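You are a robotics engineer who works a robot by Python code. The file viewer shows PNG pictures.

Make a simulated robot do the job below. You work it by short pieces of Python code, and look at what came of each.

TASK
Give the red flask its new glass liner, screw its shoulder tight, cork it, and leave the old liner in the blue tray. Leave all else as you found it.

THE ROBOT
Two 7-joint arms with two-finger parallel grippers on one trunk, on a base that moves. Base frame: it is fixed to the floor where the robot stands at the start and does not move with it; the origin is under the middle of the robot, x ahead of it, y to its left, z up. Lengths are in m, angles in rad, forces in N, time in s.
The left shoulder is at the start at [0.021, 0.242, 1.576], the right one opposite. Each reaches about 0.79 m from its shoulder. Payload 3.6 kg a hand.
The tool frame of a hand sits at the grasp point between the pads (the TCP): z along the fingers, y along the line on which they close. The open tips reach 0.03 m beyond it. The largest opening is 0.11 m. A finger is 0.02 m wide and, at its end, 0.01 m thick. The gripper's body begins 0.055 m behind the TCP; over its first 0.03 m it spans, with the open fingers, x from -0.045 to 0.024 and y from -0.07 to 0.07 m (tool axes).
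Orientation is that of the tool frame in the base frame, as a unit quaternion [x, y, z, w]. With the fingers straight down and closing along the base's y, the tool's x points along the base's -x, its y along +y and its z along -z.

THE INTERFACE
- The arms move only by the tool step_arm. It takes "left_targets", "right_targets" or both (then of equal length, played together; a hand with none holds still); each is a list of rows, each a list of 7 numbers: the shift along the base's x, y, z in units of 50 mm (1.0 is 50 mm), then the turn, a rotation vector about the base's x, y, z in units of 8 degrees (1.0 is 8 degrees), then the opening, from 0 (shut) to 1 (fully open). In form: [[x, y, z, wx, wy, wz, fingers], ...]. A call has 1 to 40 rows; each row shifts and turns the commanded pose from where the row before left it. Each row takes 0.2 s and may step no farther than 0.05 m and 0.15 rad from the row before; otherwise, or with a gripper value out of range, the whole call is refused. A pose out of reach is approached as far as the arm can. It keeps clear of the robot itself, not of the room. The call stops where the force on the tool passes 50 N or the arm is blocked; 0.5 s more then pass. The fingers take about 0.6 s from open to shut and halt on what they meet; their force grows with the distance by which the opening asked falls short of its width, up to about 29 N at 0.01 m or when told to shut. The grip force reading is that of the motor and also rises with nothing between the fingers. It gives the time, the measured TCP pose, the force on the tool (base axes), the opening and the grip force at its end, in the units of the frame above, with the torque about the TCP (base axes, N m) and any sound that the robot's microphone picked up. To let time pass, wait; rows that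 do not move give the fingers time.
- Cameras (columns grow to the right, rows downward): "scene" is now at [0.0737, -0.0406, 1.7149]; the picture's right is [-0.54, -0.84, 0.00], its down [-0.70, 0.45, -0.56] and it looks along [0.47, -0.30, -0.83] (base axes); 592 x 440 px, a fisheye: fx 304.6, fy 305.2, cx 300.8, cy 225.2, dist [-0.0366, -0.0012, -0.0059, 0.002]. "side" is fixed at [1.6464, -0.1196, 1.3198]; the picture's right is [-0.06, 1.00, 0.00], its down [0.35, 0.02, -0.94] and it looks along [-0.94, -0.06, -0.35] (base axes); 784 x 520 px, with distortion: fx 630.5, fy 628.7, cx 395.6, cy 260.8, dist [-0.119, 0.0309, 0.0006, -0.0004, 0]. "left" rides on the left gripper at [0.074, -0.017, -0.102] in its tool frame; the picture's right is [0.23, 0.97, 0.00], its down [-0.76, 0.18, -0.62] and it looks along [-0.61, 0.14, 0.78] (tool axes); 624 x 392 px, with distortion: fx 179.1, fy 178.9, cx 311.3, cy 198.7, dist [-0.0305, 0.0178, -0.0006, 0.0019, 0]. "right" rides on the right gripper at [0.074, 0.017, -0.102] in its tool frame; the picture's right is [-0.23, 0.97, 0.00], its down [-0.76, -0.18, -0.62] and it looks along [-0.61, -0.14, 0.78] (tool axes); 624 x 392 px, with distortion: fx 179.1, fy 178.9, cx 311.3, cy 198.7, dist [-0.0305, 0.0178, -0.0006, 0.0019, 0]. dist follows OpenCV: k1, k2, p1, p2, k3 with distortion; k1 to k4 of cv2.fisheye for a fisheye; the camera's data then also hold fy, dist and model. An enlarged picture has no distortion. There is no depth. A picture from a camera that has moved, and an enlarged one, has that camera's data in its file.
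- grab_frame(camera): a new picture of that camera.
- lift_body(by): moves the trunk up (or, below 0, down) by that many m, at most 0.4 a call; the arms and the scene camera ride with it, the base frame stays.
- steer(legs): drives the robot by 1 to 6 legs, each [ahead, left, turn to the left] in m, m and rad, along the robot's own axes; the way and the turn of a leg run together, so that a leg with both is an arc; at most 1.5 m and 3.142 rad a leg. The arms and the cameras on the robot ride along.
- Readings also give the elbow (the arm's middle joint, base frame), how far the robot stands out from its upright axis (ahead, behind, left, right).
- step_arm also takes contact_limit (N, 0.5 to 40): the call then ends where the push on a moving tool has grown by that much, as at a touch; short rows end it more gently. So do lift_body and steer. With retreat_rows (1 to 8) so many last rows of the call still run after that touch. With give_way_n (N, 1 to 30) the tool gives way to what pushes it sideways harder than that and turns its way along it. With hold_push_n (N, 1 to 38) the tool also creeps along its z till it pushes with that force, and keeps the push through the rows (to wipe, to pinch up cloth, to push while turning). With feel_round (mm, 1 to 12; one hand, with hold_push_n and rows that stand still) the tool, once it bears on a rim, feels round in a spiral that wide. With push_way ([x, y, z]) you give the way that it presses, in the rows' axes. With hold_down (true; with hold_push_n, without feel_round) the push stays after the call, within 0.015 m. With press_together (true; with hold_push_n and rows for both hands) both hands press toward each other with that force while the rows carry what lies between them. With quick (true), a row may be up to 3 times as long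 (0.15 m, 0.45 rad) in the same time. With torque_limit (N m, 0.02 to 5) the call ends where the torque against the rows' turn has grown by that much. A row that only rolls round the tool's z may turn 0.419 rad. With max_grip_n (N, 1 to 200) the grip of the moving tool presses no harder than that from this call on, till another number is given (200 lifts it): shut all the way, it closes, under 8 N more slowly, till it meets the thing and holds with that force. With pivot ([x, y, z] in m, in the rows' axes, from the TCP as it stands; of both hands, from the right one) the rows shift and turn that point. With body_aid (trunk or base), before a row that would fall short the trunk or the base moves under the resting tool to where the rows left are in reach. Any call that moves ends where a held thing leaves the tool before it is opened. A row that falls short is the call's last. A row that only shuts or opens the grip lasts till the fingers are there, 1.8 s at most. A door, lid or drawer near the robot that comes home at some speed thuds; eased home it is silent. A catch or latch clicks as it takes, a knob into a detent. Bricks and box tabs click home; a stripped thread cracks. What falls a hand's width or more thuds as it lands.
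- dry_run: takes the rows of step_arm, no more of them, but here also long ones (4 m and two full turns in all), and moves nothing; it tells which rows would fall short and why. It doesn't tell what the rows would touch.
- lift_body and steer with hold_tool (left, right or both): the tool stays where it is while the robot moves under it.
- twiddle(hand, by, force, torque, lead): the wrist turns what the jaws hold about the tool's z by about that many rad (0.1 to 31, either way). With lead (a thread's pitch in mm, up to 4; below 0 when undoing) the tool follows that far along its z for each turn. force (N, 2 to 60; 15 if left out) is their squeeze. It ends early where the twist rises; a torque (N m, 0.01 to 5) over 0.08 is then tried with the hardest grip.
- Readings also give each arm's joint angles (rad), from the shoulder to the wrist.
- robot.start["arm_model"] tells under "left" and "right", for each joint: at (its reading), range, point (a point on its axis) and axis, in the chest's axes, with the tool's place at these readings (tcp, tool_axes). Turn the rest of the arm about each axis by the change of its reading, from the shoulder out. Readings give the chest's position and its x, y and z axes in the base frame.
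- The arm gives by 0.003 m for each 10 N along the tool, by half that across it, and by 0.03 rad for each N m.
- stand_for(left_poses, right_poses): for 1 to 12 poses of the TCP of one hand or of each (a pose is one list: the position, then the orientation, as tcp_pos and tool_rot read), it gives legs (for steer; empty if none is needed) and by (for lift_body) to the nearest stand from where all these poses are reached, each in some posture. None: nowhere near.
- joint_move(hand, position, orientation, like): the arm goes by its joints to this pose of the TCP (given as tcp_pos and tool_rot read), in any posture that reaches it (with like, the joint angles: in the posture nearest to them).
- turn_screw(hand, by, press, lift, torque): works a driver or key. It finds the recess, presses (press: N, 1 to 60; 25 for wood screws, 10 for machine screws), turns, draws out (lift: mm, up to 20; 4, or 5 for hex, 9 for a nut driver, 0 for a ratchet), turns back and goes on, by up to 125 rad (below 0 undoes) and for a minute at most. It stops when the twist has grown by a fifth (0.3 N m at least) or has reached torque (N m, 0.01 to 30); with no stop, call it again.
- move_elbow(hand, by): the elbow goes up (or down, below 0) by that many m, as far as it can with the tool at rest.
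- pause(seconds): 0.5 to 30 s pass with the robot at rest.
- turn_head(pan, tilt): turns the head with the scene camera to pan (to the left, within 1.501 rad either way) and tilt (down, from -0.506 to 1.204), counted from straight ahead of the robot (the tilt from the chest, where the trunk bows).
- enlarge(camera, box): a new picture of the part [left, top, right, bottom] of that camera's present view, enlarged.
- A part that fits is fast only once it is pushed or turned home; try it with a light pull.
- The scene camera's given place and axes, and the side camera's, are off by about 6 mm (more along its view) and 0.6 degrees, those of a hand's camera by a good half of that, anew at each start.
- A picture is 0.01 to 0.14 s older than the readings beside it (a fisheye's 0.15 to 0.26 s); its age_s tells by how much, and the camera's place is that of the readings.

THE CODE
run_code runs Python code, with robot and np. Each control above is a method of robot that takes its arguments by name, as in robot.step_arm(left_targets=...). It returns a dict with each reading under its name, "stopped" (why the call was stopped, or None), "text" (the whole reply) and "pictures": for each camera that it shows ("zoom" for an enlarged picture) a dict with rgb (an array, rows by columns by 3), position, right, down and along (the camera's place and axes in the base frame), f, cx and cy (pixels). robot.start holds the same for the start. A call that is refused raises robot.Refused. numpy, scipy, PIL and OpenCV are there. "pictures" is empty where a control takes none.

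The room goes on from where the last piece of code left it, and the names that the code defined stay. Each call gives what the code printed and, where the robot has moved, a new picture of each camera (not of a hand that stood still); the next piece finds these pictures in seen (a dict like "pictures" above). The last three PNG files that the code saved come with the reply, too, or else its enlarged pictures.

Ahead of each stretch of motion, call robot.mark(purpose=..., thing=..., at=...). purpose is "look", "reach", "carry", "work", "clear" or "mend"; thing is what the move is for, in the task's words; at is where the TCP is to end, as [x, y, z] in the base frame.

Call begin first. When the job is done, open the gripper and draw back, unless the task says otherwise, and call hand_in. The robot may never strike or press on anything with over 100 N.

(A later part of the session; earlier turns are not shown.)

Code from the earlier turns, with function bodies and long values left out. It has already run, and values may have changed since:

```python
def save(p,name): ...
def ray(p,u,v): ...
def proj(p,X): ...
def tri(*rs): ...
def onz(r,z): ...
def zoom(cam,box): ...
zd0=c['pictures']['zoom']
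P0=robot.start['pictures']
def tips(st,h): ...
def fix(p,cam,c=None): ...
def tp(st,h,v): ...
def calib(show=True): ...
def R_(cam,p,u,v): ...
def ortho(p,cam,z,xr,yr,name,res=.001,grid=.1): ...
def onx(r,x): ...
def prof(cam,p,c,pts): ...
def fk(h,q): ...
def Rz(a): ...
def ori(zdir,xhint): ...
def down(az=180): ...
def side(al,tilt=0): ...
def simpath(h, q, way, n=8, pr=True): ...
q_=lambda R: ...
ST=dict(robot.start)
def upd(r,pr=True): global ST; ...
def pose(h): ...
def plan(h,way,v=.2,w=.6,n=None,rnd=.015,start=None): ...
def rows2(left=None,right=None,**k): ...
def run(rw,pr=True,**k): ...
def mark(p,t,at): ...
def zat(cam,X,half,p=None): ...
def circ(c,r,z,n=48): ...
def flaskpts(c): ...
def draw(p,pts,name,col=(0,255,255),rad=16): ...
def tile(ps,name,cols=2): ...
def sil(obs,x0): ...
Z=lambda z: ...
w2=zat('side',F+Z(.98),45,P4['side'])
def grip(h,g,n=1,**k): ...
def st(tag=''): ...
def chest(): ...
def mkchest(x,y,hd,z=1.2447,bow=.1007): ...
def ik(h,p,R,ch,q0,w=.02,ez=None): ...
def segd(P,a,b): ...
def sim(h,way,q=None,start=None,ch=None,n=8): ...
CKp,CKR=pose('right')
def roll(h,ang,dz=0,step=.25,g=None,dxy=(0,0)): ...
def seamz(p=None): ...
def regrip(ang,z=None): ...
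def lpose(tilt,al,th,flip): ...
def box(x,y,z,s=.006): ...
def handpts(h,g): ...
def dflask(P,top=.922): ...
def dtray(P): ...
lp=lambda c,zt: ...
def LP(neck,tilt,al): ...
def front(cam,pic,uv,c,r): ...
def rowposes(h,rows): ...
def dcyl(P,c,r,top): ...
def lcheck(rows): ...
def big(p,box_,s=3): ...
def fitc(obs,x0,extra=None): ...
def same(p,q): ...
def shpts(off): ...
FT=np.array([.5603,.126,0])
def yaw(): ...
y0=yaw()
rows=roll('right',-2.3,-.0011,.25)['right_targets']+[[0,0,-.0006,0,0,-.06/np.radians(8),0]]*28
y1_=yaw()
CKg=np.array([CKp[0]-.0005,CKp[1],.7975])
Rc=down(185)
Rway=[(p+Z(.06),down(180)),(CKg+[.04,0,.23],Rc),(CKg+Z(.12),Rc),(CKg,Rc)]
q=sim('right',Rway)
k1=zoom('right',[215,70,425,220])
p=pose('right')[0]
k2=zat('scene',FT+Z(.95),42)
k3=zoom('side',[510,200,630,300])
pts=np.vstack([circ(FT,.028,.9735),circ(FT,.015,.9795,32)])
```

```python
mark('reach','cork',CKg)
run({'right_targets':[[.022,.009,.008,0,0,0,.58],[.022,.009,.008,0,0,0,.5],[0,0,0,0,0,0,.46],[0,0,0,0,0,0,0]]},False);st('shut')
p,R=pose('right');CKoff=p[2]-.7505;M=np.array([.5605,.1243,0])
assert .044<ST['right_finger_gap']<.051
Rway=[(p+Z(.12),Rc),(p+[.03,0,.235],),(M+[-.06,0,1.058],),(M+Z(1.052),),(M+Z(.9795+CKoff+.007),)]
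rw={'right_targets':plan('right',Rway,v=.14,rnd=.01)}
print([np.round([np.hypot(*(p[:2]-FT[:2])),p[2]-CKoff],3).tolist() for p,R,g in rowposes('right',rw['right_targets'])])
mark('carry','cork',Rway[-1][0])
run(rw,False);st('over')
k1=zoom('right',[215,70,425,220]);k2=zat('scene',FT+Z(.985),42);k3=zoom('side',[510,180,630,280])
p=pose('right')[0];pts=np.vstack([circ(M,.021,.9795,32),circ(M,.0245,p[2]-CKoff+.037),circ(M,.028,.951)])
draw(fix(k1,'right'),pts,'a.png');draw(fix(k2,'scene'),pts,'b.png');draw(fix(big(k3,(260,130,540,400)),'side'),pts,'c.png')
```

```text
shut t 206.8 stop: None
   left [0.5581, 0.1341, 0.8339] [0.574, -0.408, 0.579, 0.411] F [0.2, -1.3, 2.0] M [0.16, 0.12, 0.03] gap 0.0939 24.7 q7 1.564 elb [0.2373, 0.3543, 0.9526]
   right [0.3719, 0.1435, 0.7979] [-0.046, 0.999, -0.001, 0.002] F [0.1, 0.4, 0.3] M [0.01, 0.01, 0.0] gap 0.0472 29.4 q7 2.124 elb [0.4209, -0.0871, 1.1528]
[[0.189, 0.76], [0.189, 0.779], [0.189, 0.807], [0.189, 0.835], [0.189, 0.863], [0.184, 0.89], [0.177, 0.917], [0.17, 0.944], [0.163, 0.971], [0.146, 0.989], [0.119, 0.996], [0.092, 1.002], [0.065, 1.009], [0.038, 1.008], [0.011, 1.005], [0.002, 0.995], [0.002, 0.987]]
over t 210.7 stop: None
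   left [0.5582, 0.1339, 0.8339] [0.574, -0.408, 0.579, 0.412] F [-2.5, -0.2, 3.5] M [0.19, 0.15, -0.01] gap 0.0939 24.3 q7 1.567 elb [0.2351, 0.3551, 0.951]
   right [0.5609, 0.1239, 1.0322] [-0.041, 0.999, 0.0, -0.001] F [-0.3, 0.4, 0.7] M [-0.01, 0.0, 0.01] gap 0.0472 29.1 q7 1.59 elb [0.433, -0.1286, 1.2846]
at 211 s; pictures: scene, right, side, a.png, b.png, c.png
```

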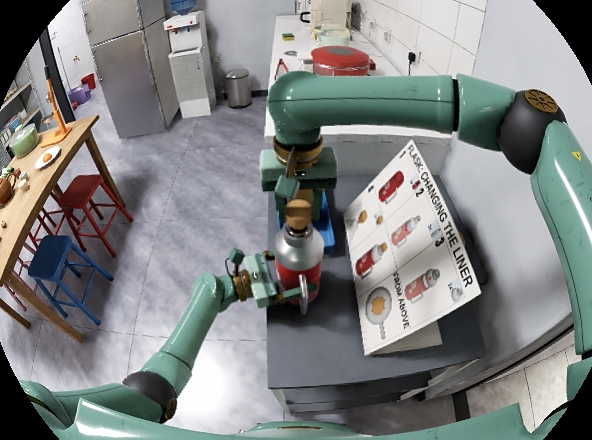

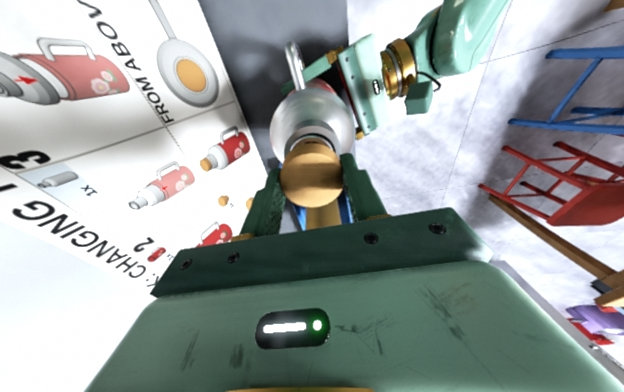

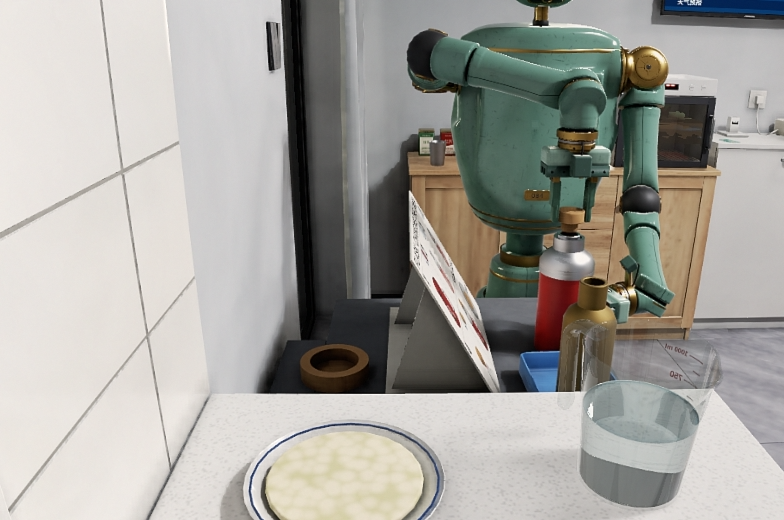

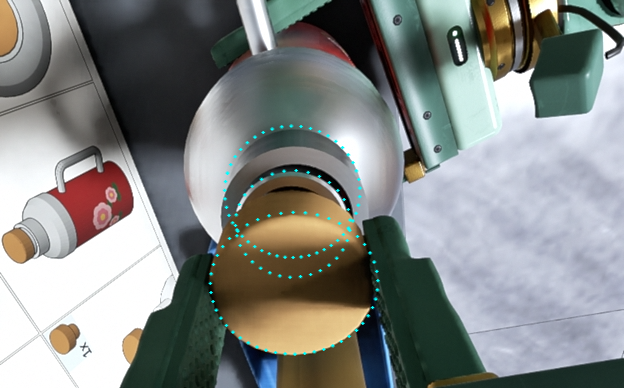

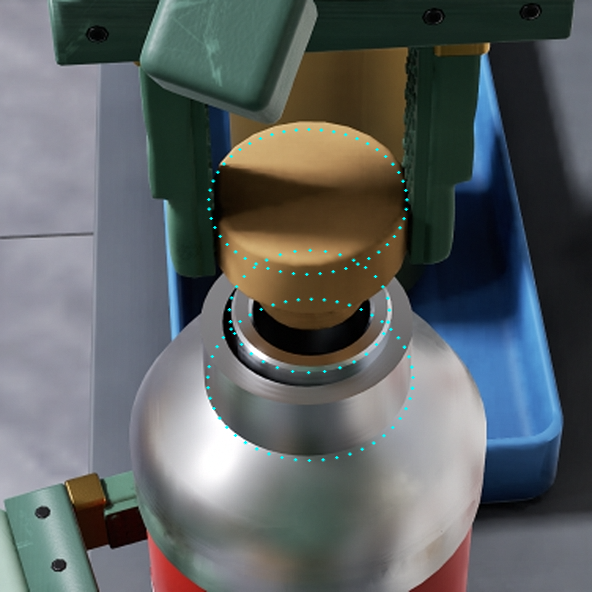

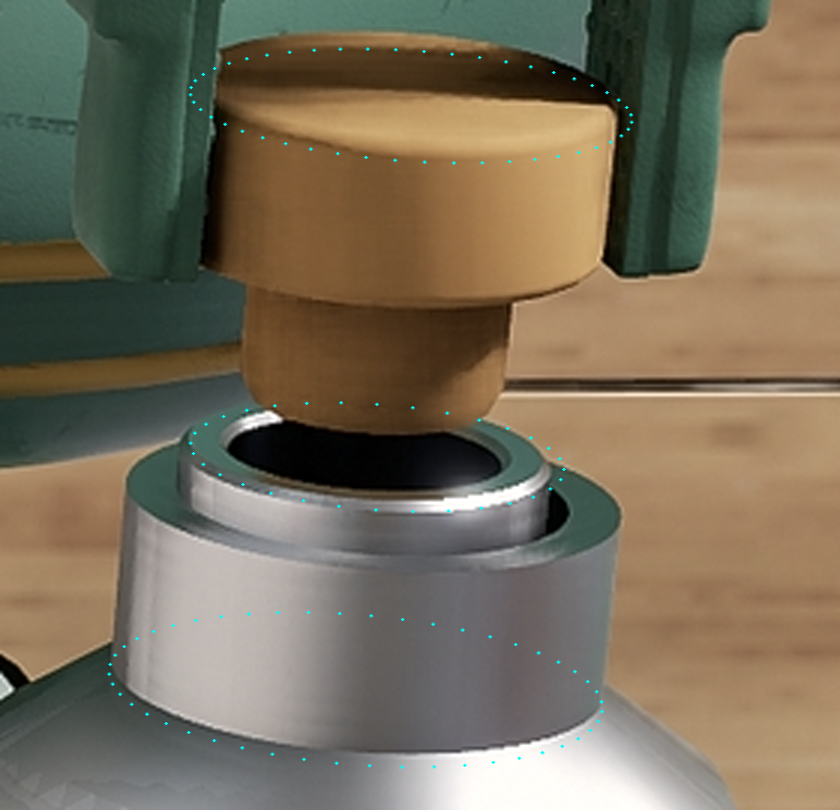

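```python
p,R=pose('right');c_=p+[-.0003,-.0005,0]
mark('work','cork',[c_[0],c_[1],1.01])
run({'right_targets':plan('right',[(c_-Z(.003),),([c_[0],c_[1],1.003],)],v=.012,rnd=0)},False,contact_limit=16);st('pressed')
k3=zoom('side',[510,180,630,280]);o=dict(k3);o['rgb']=same(w2,k3)
tile([big(k3,(260,150,540,420),2),big(o,(260,150,540,420),2)],'a.png')
```

```text
pressed t 213.6 stop: None
   left [0.5582, 0.1339, 0.8339] [0.574, -0.409, 0.578, 0.412] F [-1.6, 0.3, 0.2] M [-0.21, 0.0, -0.19] gap 0.0939 23.8 q7 1.566 elb [0.2351, 0.3551, 0.951]
   right [0.5615, 0.1235, 1.0089] [-0.041, 0.999, -0.001, 0.0] F [0.4, -0.4, 8.3] M [-0.07, -0.01, 0.04] gap 0.0472 28.9 q7 1.583 elb [0.4337, -0.1296, 1.2706]
tile 560 540
at 214 s; pictures: scene, right, side, a.png
```

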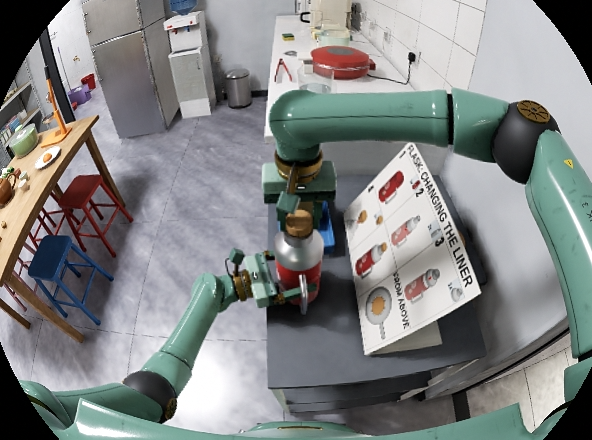

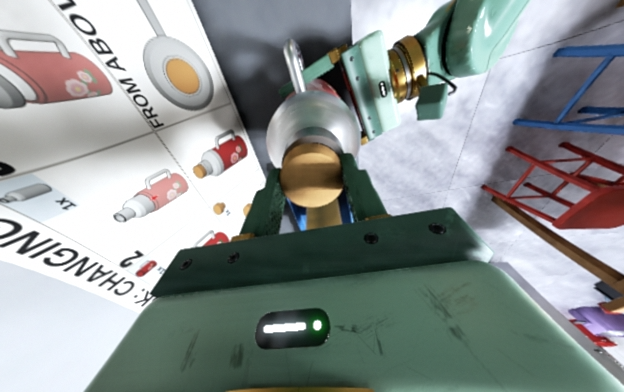

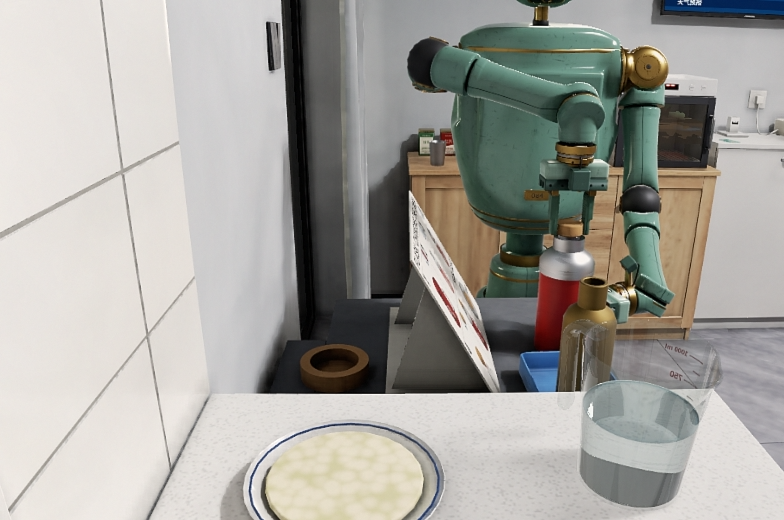

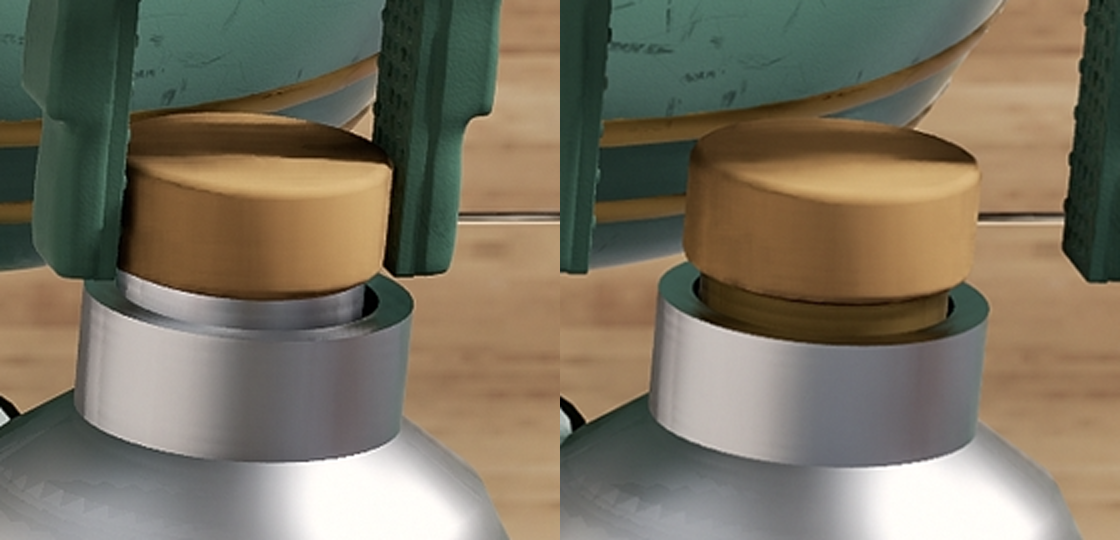

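```python
mark('work','cork',[c_[0],c_[1],1.009])
run({'right_targets':[[0,0,-.02,0,0,0,0]]*4+[[0]*7]*3},False,contact_limit=14);st('firm')
for i in range(9):
    fz=ST['right_wrist_force'][2]
    if fz<-1.5 or pose('right')[0][2]>1.0125:break
    d=float(np.clip((fz+2.5)*.00035,.0008,.006))
    run({'right_targets':[[0,0,d/.05/2,0,0,0,0]]*2+[[0]*7]*3},False);print(round(d,4),ST['right_tcp_pos'],ST['right_wrist_force'],ST['left_wrist_force'],ST['stopped'])
st('pull')
k3=zoom('side',[510,180,630,280]);tile([big(k3,(260,150,540,420),2),big(o,(260,150,540,420),2)],'a.png')
```

```text
firm t 215.2 stop: None
   left [0.558, 0.134, 0.8339] [0.576, -0.409, 0.577, 0.41] F [1.3, 0.2, 0.2] M [0.15, -0.09, 0.36] gap 0.0939 24.0 q7 1.567 elb [0.2351, 0.3551, 0.951]
   right [0.5615, 0.1238, 1.0088] [-0.041, 0.999, 0.0, 0.001] F [-0.9, -1.2, 19.5] M [-0.14, 0.04, -0.02] gap 0.0472 29.0 q7 1.581 elb [0.4323, -0.1272, 1.269]
0.006 [0.5613, 0.1234, 1.0089] [1.4, 1.0, 4.7] [-1.0, -1.1, 2.1] None
0.0025 [0.5608, 0.124, 1.01] [-0.1, 0.7, -0.9] [-2.7, 0.1, 1.9] None
0.0008 [0.5602, 0.1242, 1.0107] [0.3, 0.2, 0.3] [-2.3, 0.0, 1.6] None
0.001 [0.5613, 0.1221, 1.0117] [-0.6, 0.6, 0.0] [-0.3, -0.1, 0.2] None
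0.0009 [0.5614, 0.1229, 1.0114] [1.0, -0.5, -0.7] [-1.1, -0.9, 0.8] None
0.0008 [0.5608, 0.123, 1.0128] [0.1, -0.1, -0.6] [-0.2, -1.2, 0.2] None
pull t 221.8 stop: None
   left [0.5582, 0.1337, 0.8339] [0.575, -0.409, 0.578, 0.411] F [-0.2, -1.2, 0.2] M [-0.16, -0.17, -0.03] gap 0.0939 24.2 q7 1.567 elb [0.2344, 0.3535, 0.9533]
   right [0.5608, 0.123, 1.0128] [-0.041, 0.999, 0.001, -0.002] F [0.1, -0.1, -0.6] M [-0.03, 0.03, -0.03] gap 0.0472 29.0 q7 1.583 elb [0.4341, -0.1309, 1.2726]
tile 560 540
at 222 s; pictures: scene, right, left, side, a.png
```

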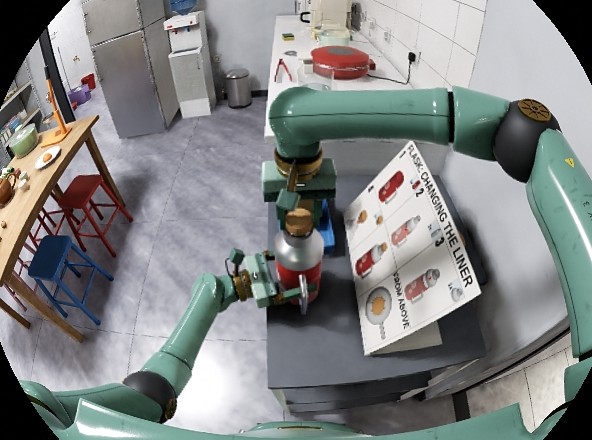

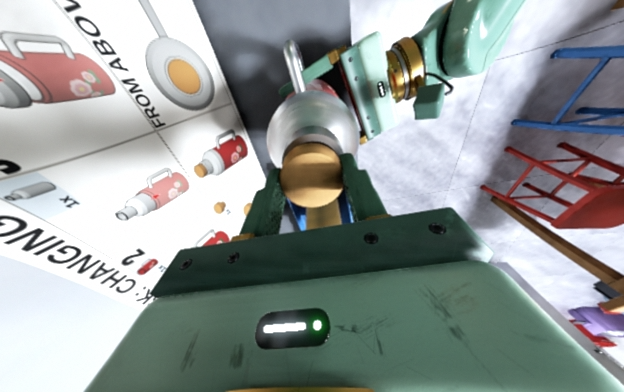

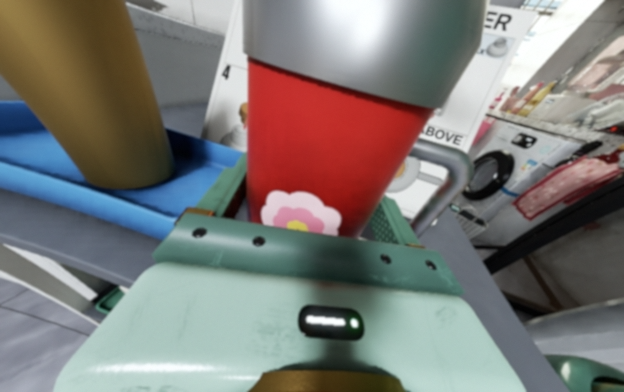

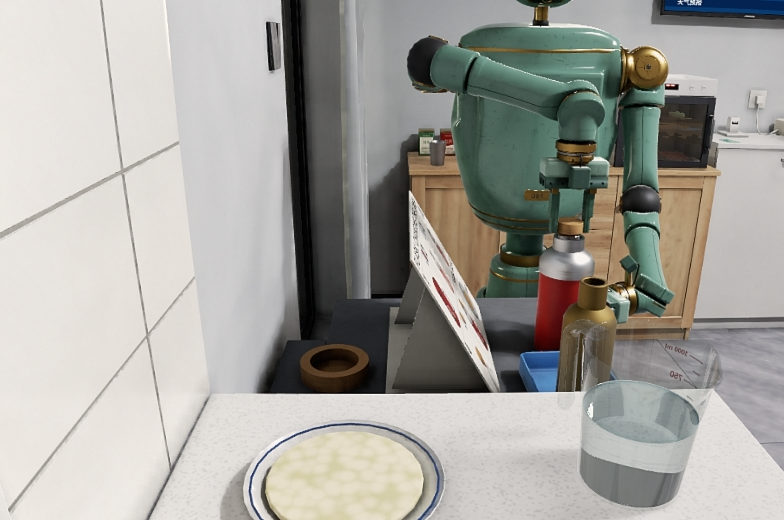

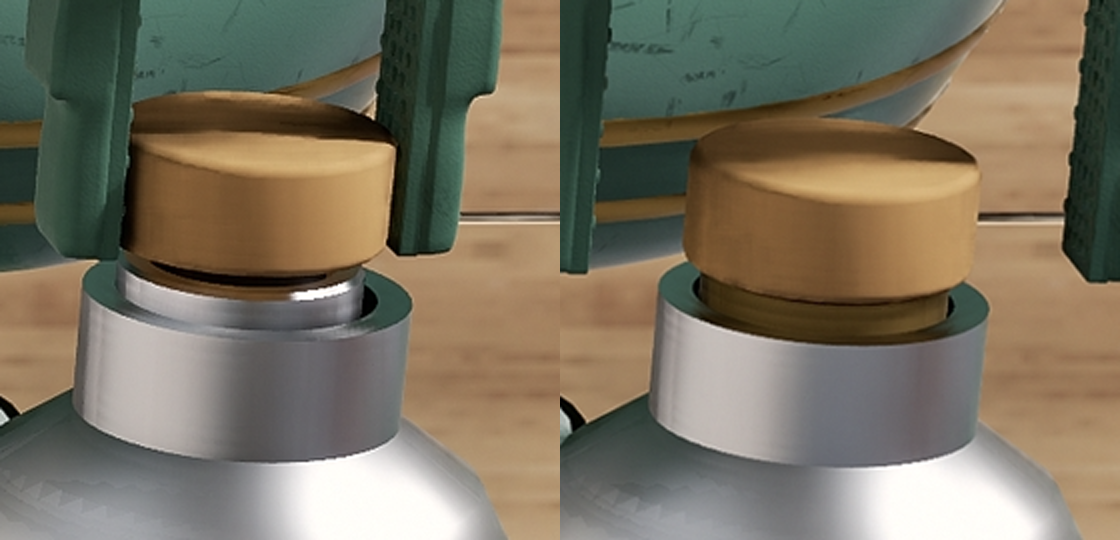

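```python
p,R=pose('right')
mark('work','cork',[.5608,.1235,1.045])
run({'right_targets':plan('right',[([p[0],p[1],1.045],)],v=.025)},False,contact_limit=2.5);st('clear')
k2=zat('scene',FT+Z(.985),42);k3=zoom('side',[510,180,630,280]);k1=zoom('right',[250,85,380,200])
p=pose('right')[0];pts=np.vstack([circ(p,.021,.9795,32),circ(p,.0245,p[2]-CKoff+.038),circ(p,.0145,p[2]-CKoff+.003,32)])
draw(fix(k1,'right'),pts,'a.png');draw(fix(k2,'scene'),pts,'b.png');draw(fix(big(k3,(260,90,540,380)),'side'),pts,'c.png')
```

```text
clear t 224.0 stop: None
   left [0.5582, 0.1337, 0.8339] [0.575, -0.409, 0.578, 0.411] F [-2.5, 0.4, 1.2] M [-0.18, -0.03, -0.14] gap 0.0939 24.6 q7 1.567 elb [0.2344, 0.3535, 0.9533]
   right [0.5605, 0.1239, 1.0455] [-0.041, 0.999, 0.001, -0.001] F [-0.1, 0.5, -0.1] M [-0.02, 0.0, -0.02] gap 0.0472 29.1 q7 1.6 elb [0.4314, -0.1285, 1.2934]
at 224 s; pictures: scene, right, side, a.png, b.png, c.png
```

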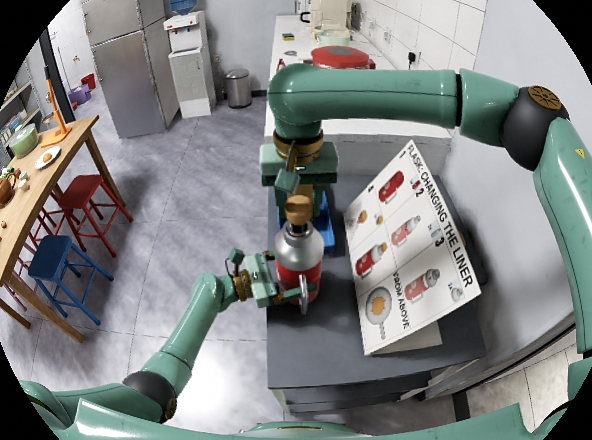

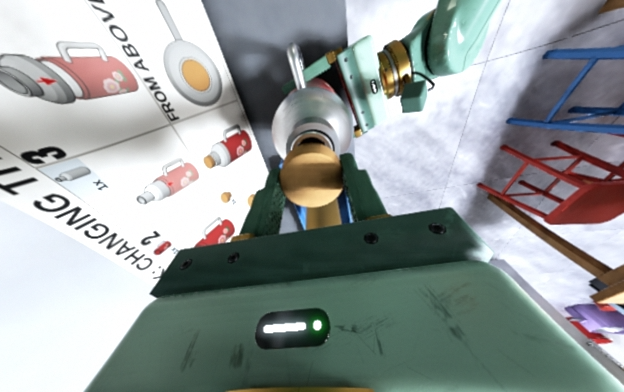

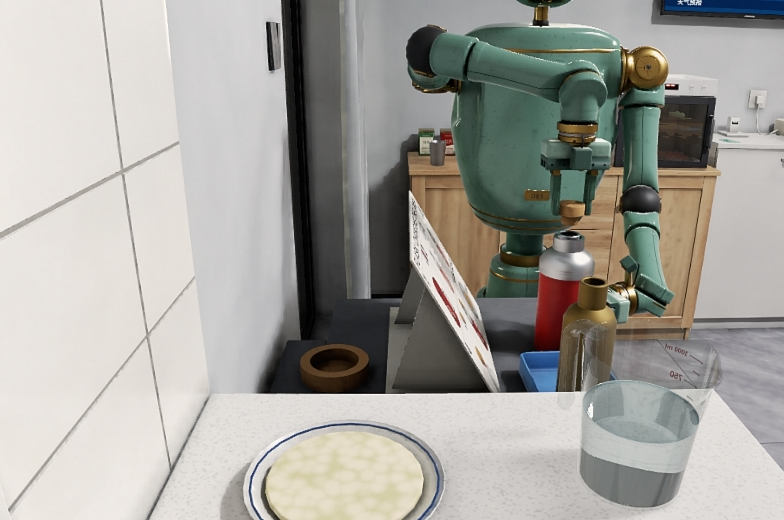

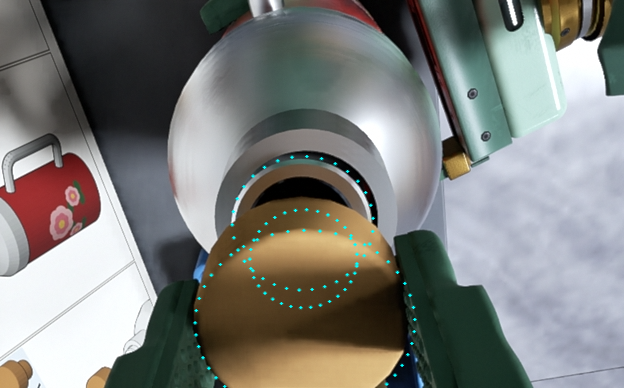

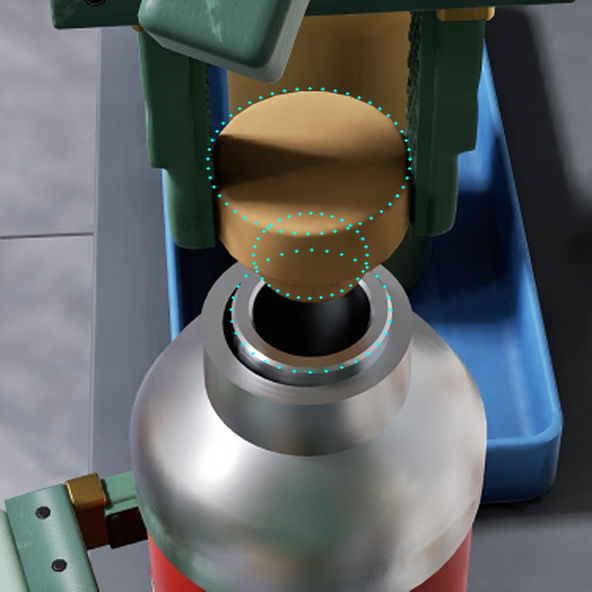

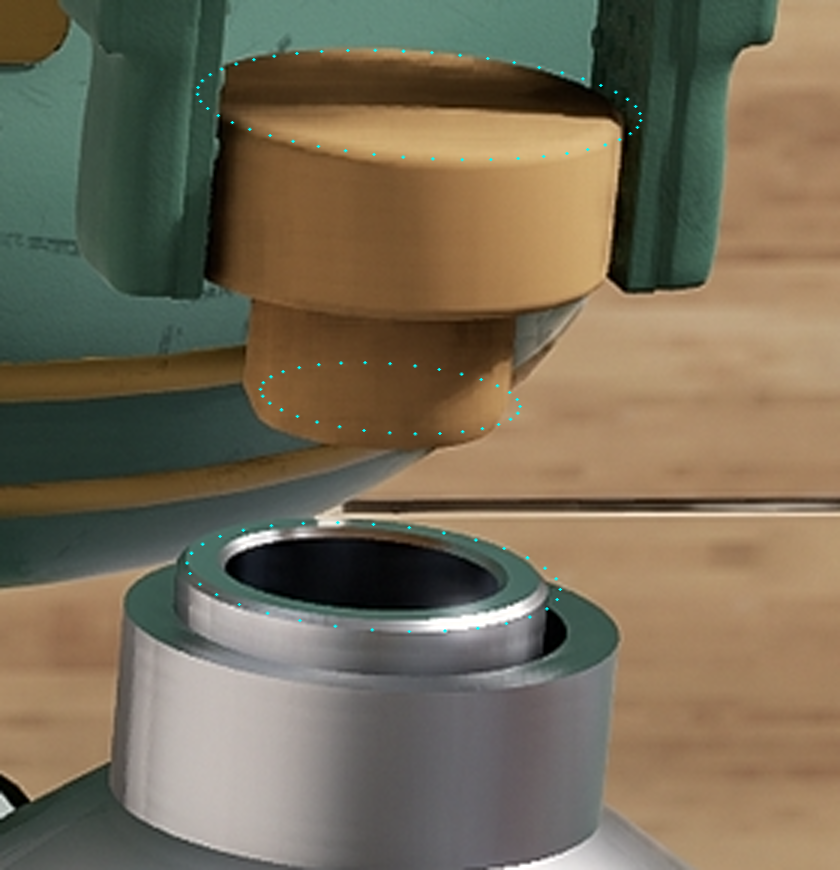

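```python
p,R=pose('right');c_=p+[.0004,-.0001,0]
mark('work','cork',[c_[0],c_[1],1.009])
run({'right_targets':plan('right',[(c_-Z(.01),),([c_[0],c_[1],1.004],)],v=.012,rnd=0)},False,contact_limit=2);st('touch')
k3=zoom('side',[510,180,630,280]);tile([big(k3,(260,150,540,420),2),big(o,(260,150,540,420),2)],'a.png')
```

```text
touch t 228.1 stop: stopped in row 18 (right hand): the force on the tool changed by as much as was asked; the commanded pose now lies on the row's line, as far along as the tool got
   left [0.5582, 0.1338, 0.8339] [0.574, -0.409, 0.577, 0.412] F [0.4, 0.2, 0.6] M [-0.14, -0.1, -0.07] gap 0.0939 24.1 q7 1.567 elb [0.2344, 0.3535, 0.9533]
   right [0.561, 0.1239, 1.0096] [-0.041, 0.999, 0.001, -0.002] F [-0.3, -0.2, 1.2] M [0.0, 0.03, 0.0] gap 0.0472 29.4 q7 1.583 elb [0.4354, -0.1263, 1.2703]
   > stopped in row 18 (right hand): the force on the tool changed by as much as was asked; the commanded pose now lies on the row's line, as far along as the tool got
tile 560 540
at 228 s; pictures: scene, right, side, a.png
```

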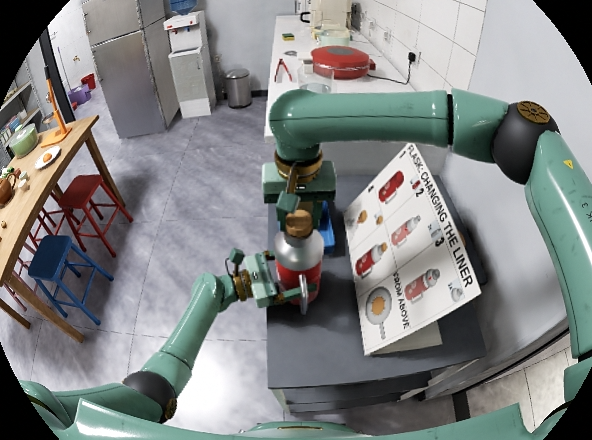

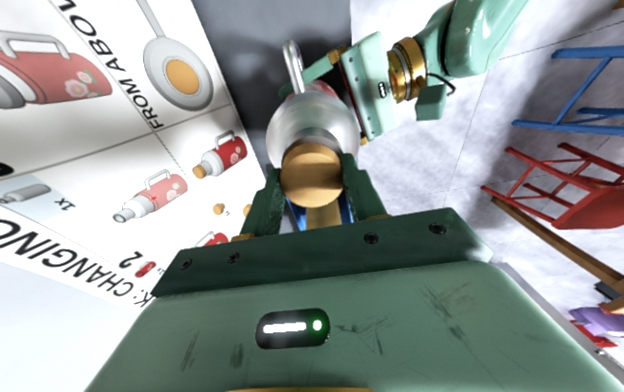

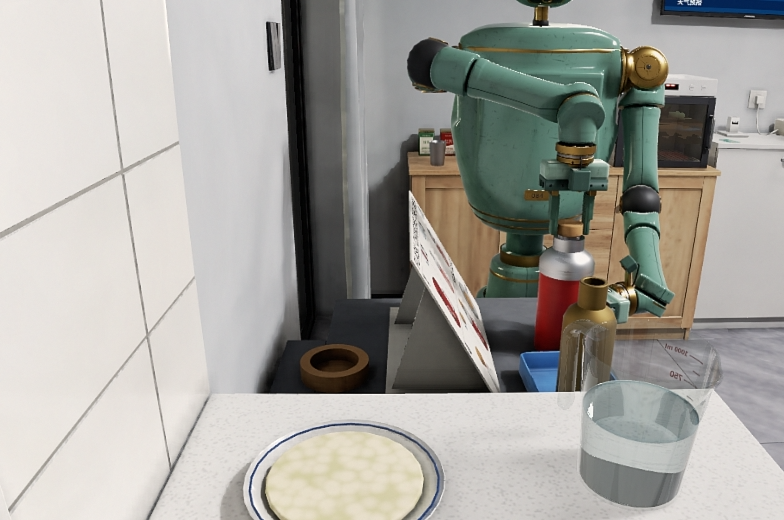

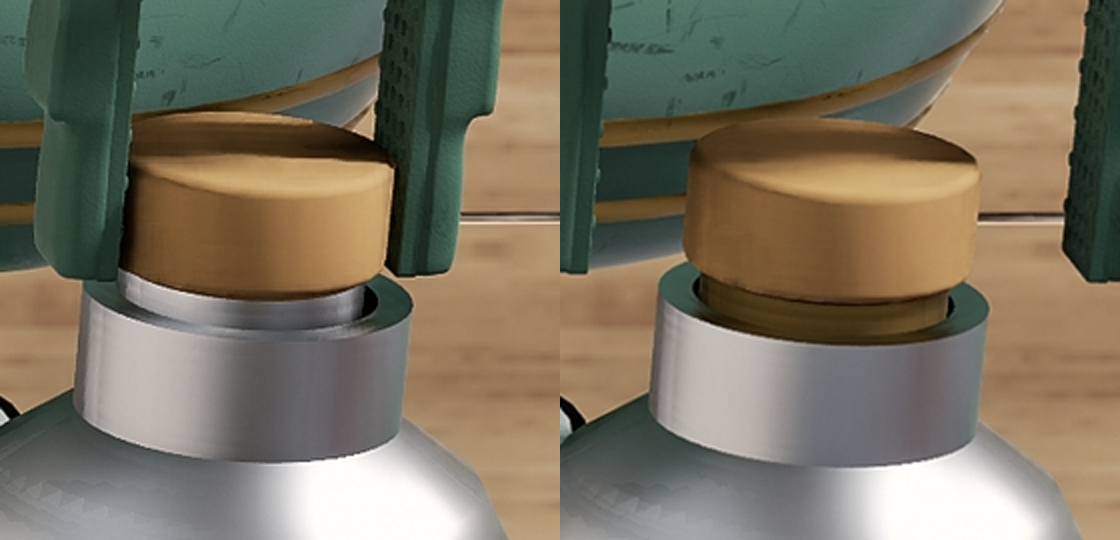

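```python
mark('work','cork',[c_[0],c_[1],1.009])
run({'right_targets':[[0,0,-.03,0,0,0,0]]*4+[[0]*7]*2},False);st('home')
mark('clear','cork',[.53,.10,1.13])
run({'right_targets':[[0,0,.055,0,0,0,0]]*2+[[0,0,0,0,0,0,g] for g in(0,.45,.6,.8)],'left_targets':[[0]*7]*3+[[0,0,0,0,0,0,g] for g in(.87,.93,.98)]},False);st('open')
m1=zat('scene',FT+[-.03,0,.85],40);m2=zoom('right',[240,20,400,140])
p,R=pose('left');print('flask in left tool frame',R.T@(np.array([.5608,.125,p[2]])-p))
```

```text
home t 229.4 stop: None
   left [0.5582, 0.1338, 0.8339] [0.575, -0.41, 0.576, 0.411] F [2.6, 0.8, -0.1] M [-0.15, -0.1, -0.26] gap 0.0939 24.4 q7 1.567 elb [0.2344, 0.3535, 0.9533]
   right [0.5611, 0.1242, 1.0096] [-0.041, 0.999, 0.0, -0.001] F [-2.1, -0.2, 13.6] M [-0.13, 0.12, 0.02] gap 0.0472 29.0 q7 1.581 elb [0.4354, -0.1263, 1.2703]
open t 231.8 stop: None
   left [0.5584, 0.1339, 0.8337] [0.576, -0.409, 0.577, 0.41] F [0.1, 0.1, -0.1] M [-0.03, 0.02, -0.04] gap 0.108 0.0 q7 1.569 elb [0.2334, 0.3577, 0.9507]
   right [0.5606, 0.1242, 1.0093] [-0.041, 0.999, 0.001, -0.002] F [-0.4, 0.1, -0.4] M [-0.03, 0.01, -0.01] gap 0.0877 0.1 q7 1.585 elb [0.4354, -0.1263, 1.2703]
flask in left tool frame [-0.      0.0007  0.0092]
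at 232 s; pictures: scene, right, left, side, 249_zoom.png, 250_zoom.png
```

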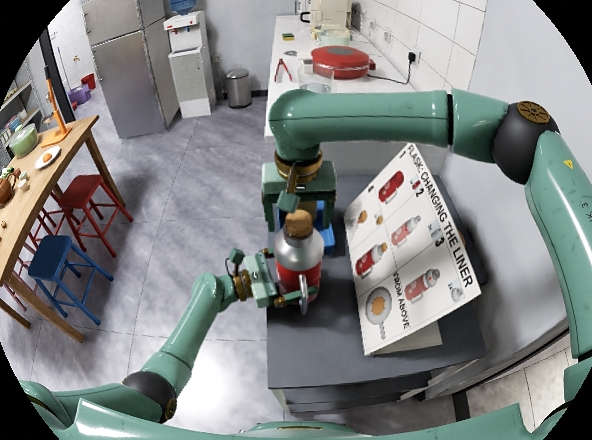

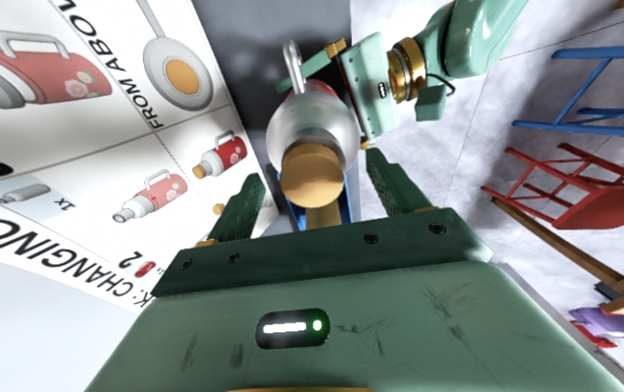

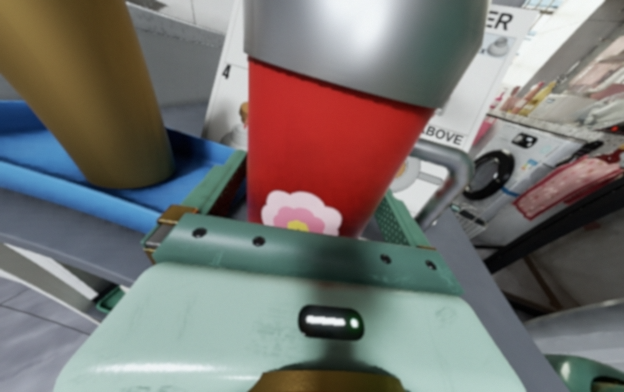

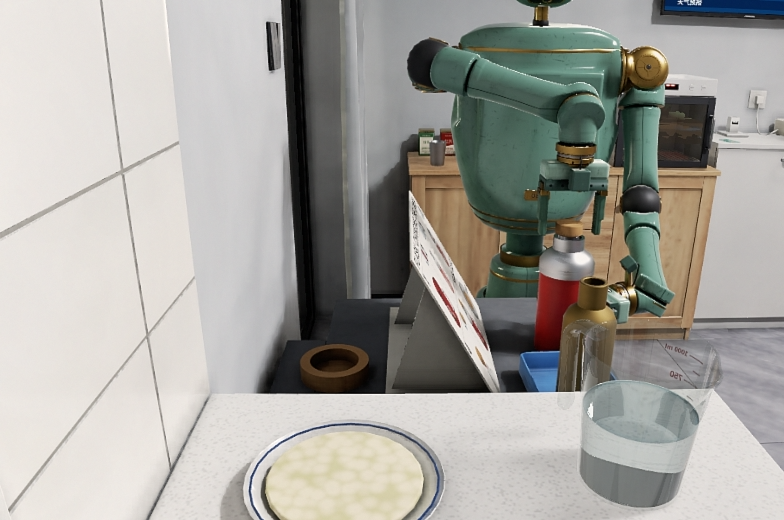

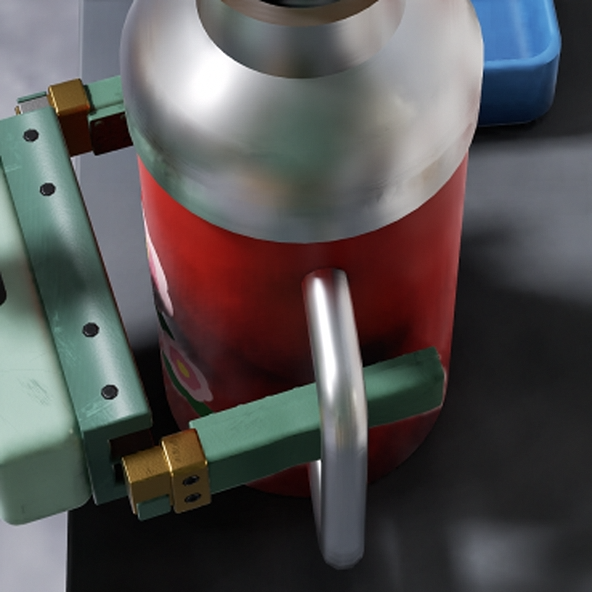

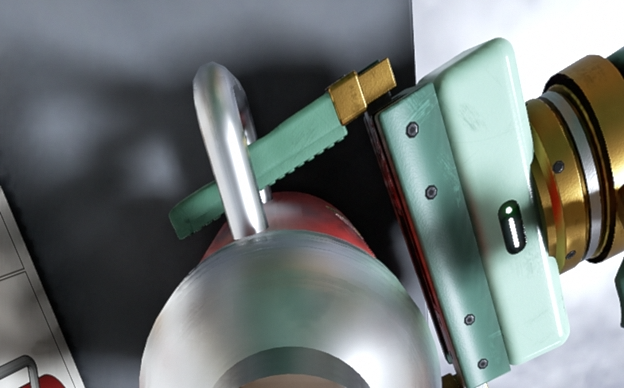

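```python
p,R=pose('left');pr,Rr=pose('right')
rw=rows2(left=[(p-.11*R[:,2],),(p-.19*R[:,2]+Z(.04),None,1)],right=[(pr+Z(.08),None,.9),([.48,.03,1.15],None,1)],v=.1,rnd=.012)
t=robot.dry_run(**rw)['text'];print(t);assert 'every row' in t
mark('clear','red flask',p-.19*R[:,2]+Z(.04))
run(rw,False);st('clear')
n1=zoom('side',[480,200,660,400]);n2=zat('scene',[.62,.08,.86],85)
now=robot.grab_frame(camera='side')['pictures']['side']
tile([zd0,n1],'a.png');save(n2,'b.png');tile([big(P0['side'],(270,170,650,410),2),big(now,(270,170,650,410),2)],'c.png')
```

```text
every row is in reach
clear t 234.7 stop: None
   left [0.495, 0.311, 0.8731] [0.575, -0.409, 0.577, 0.411] F [0.2, 0.6, 0.2] M [0.0, -0.01, -0.02] gap 0.108 0.0 q7 1.796 elb [0.1538, 0.4794, 0.9533]
   right [0.4791, 0.0303, 1.1503] [-0.041, 0.999, 0.0, 0.0] F [0.0, 0.3, -1.2] M [-0.01, 0.0, 0.01] gap 0.1088 0.1 q7 1.766 elb [0.3838, -0.2383, 1.3703]
tile 784 521
tile 760 480
at 235 s; pictures: scene, right, left, side, a.png, b.png, c.png
```

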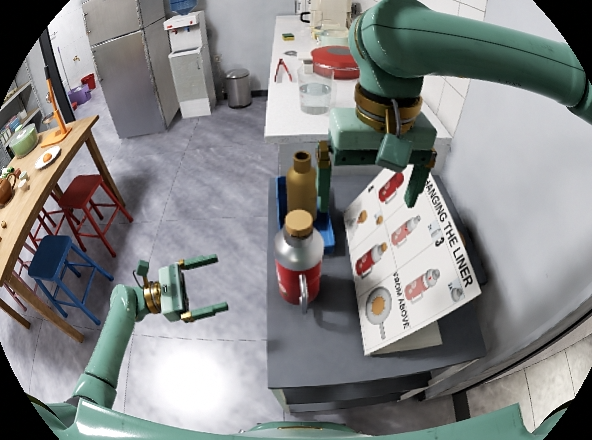

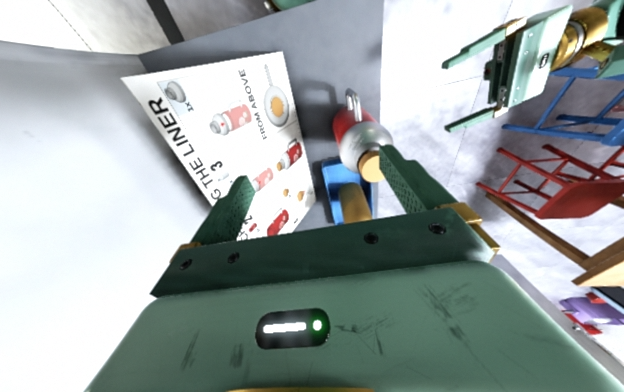

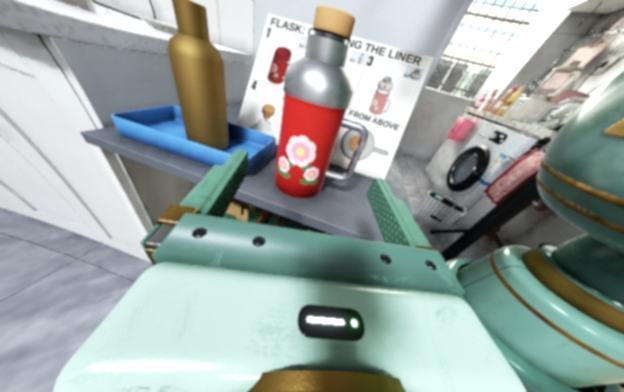

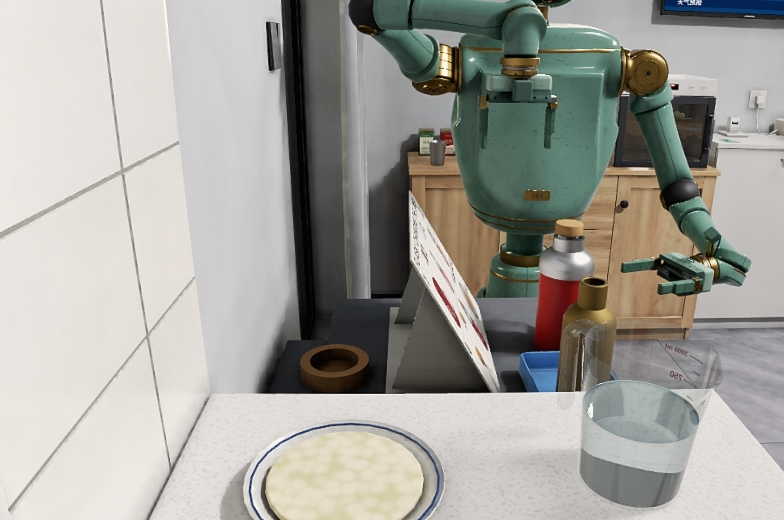

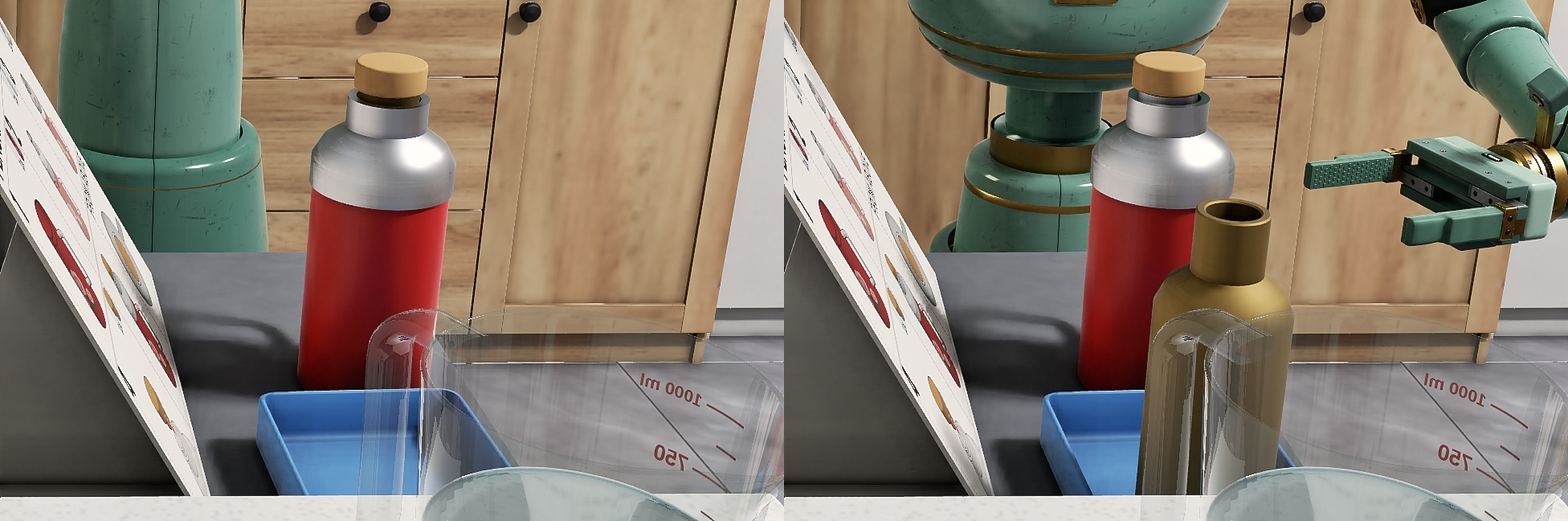

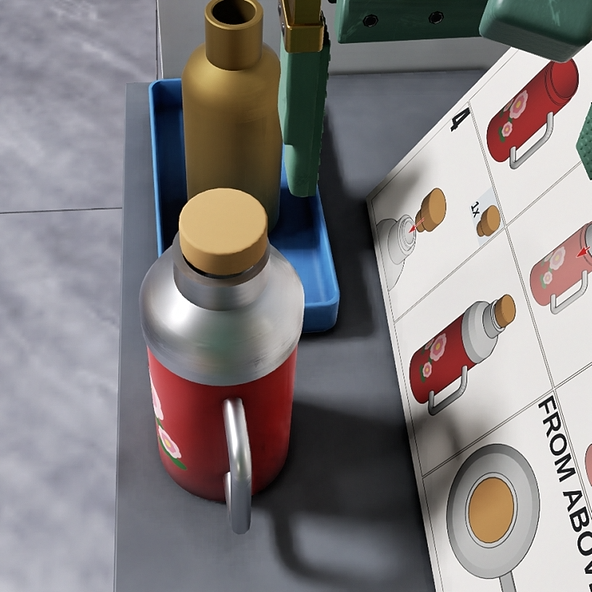

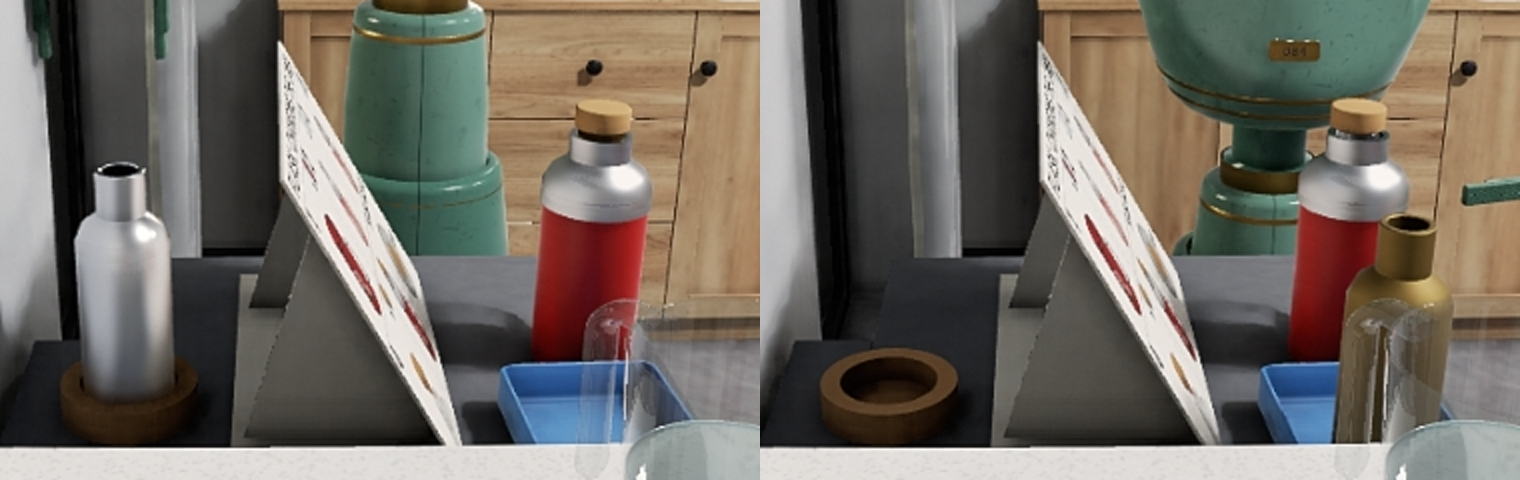

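Request:
hand_in()

```text
Handed in.
```

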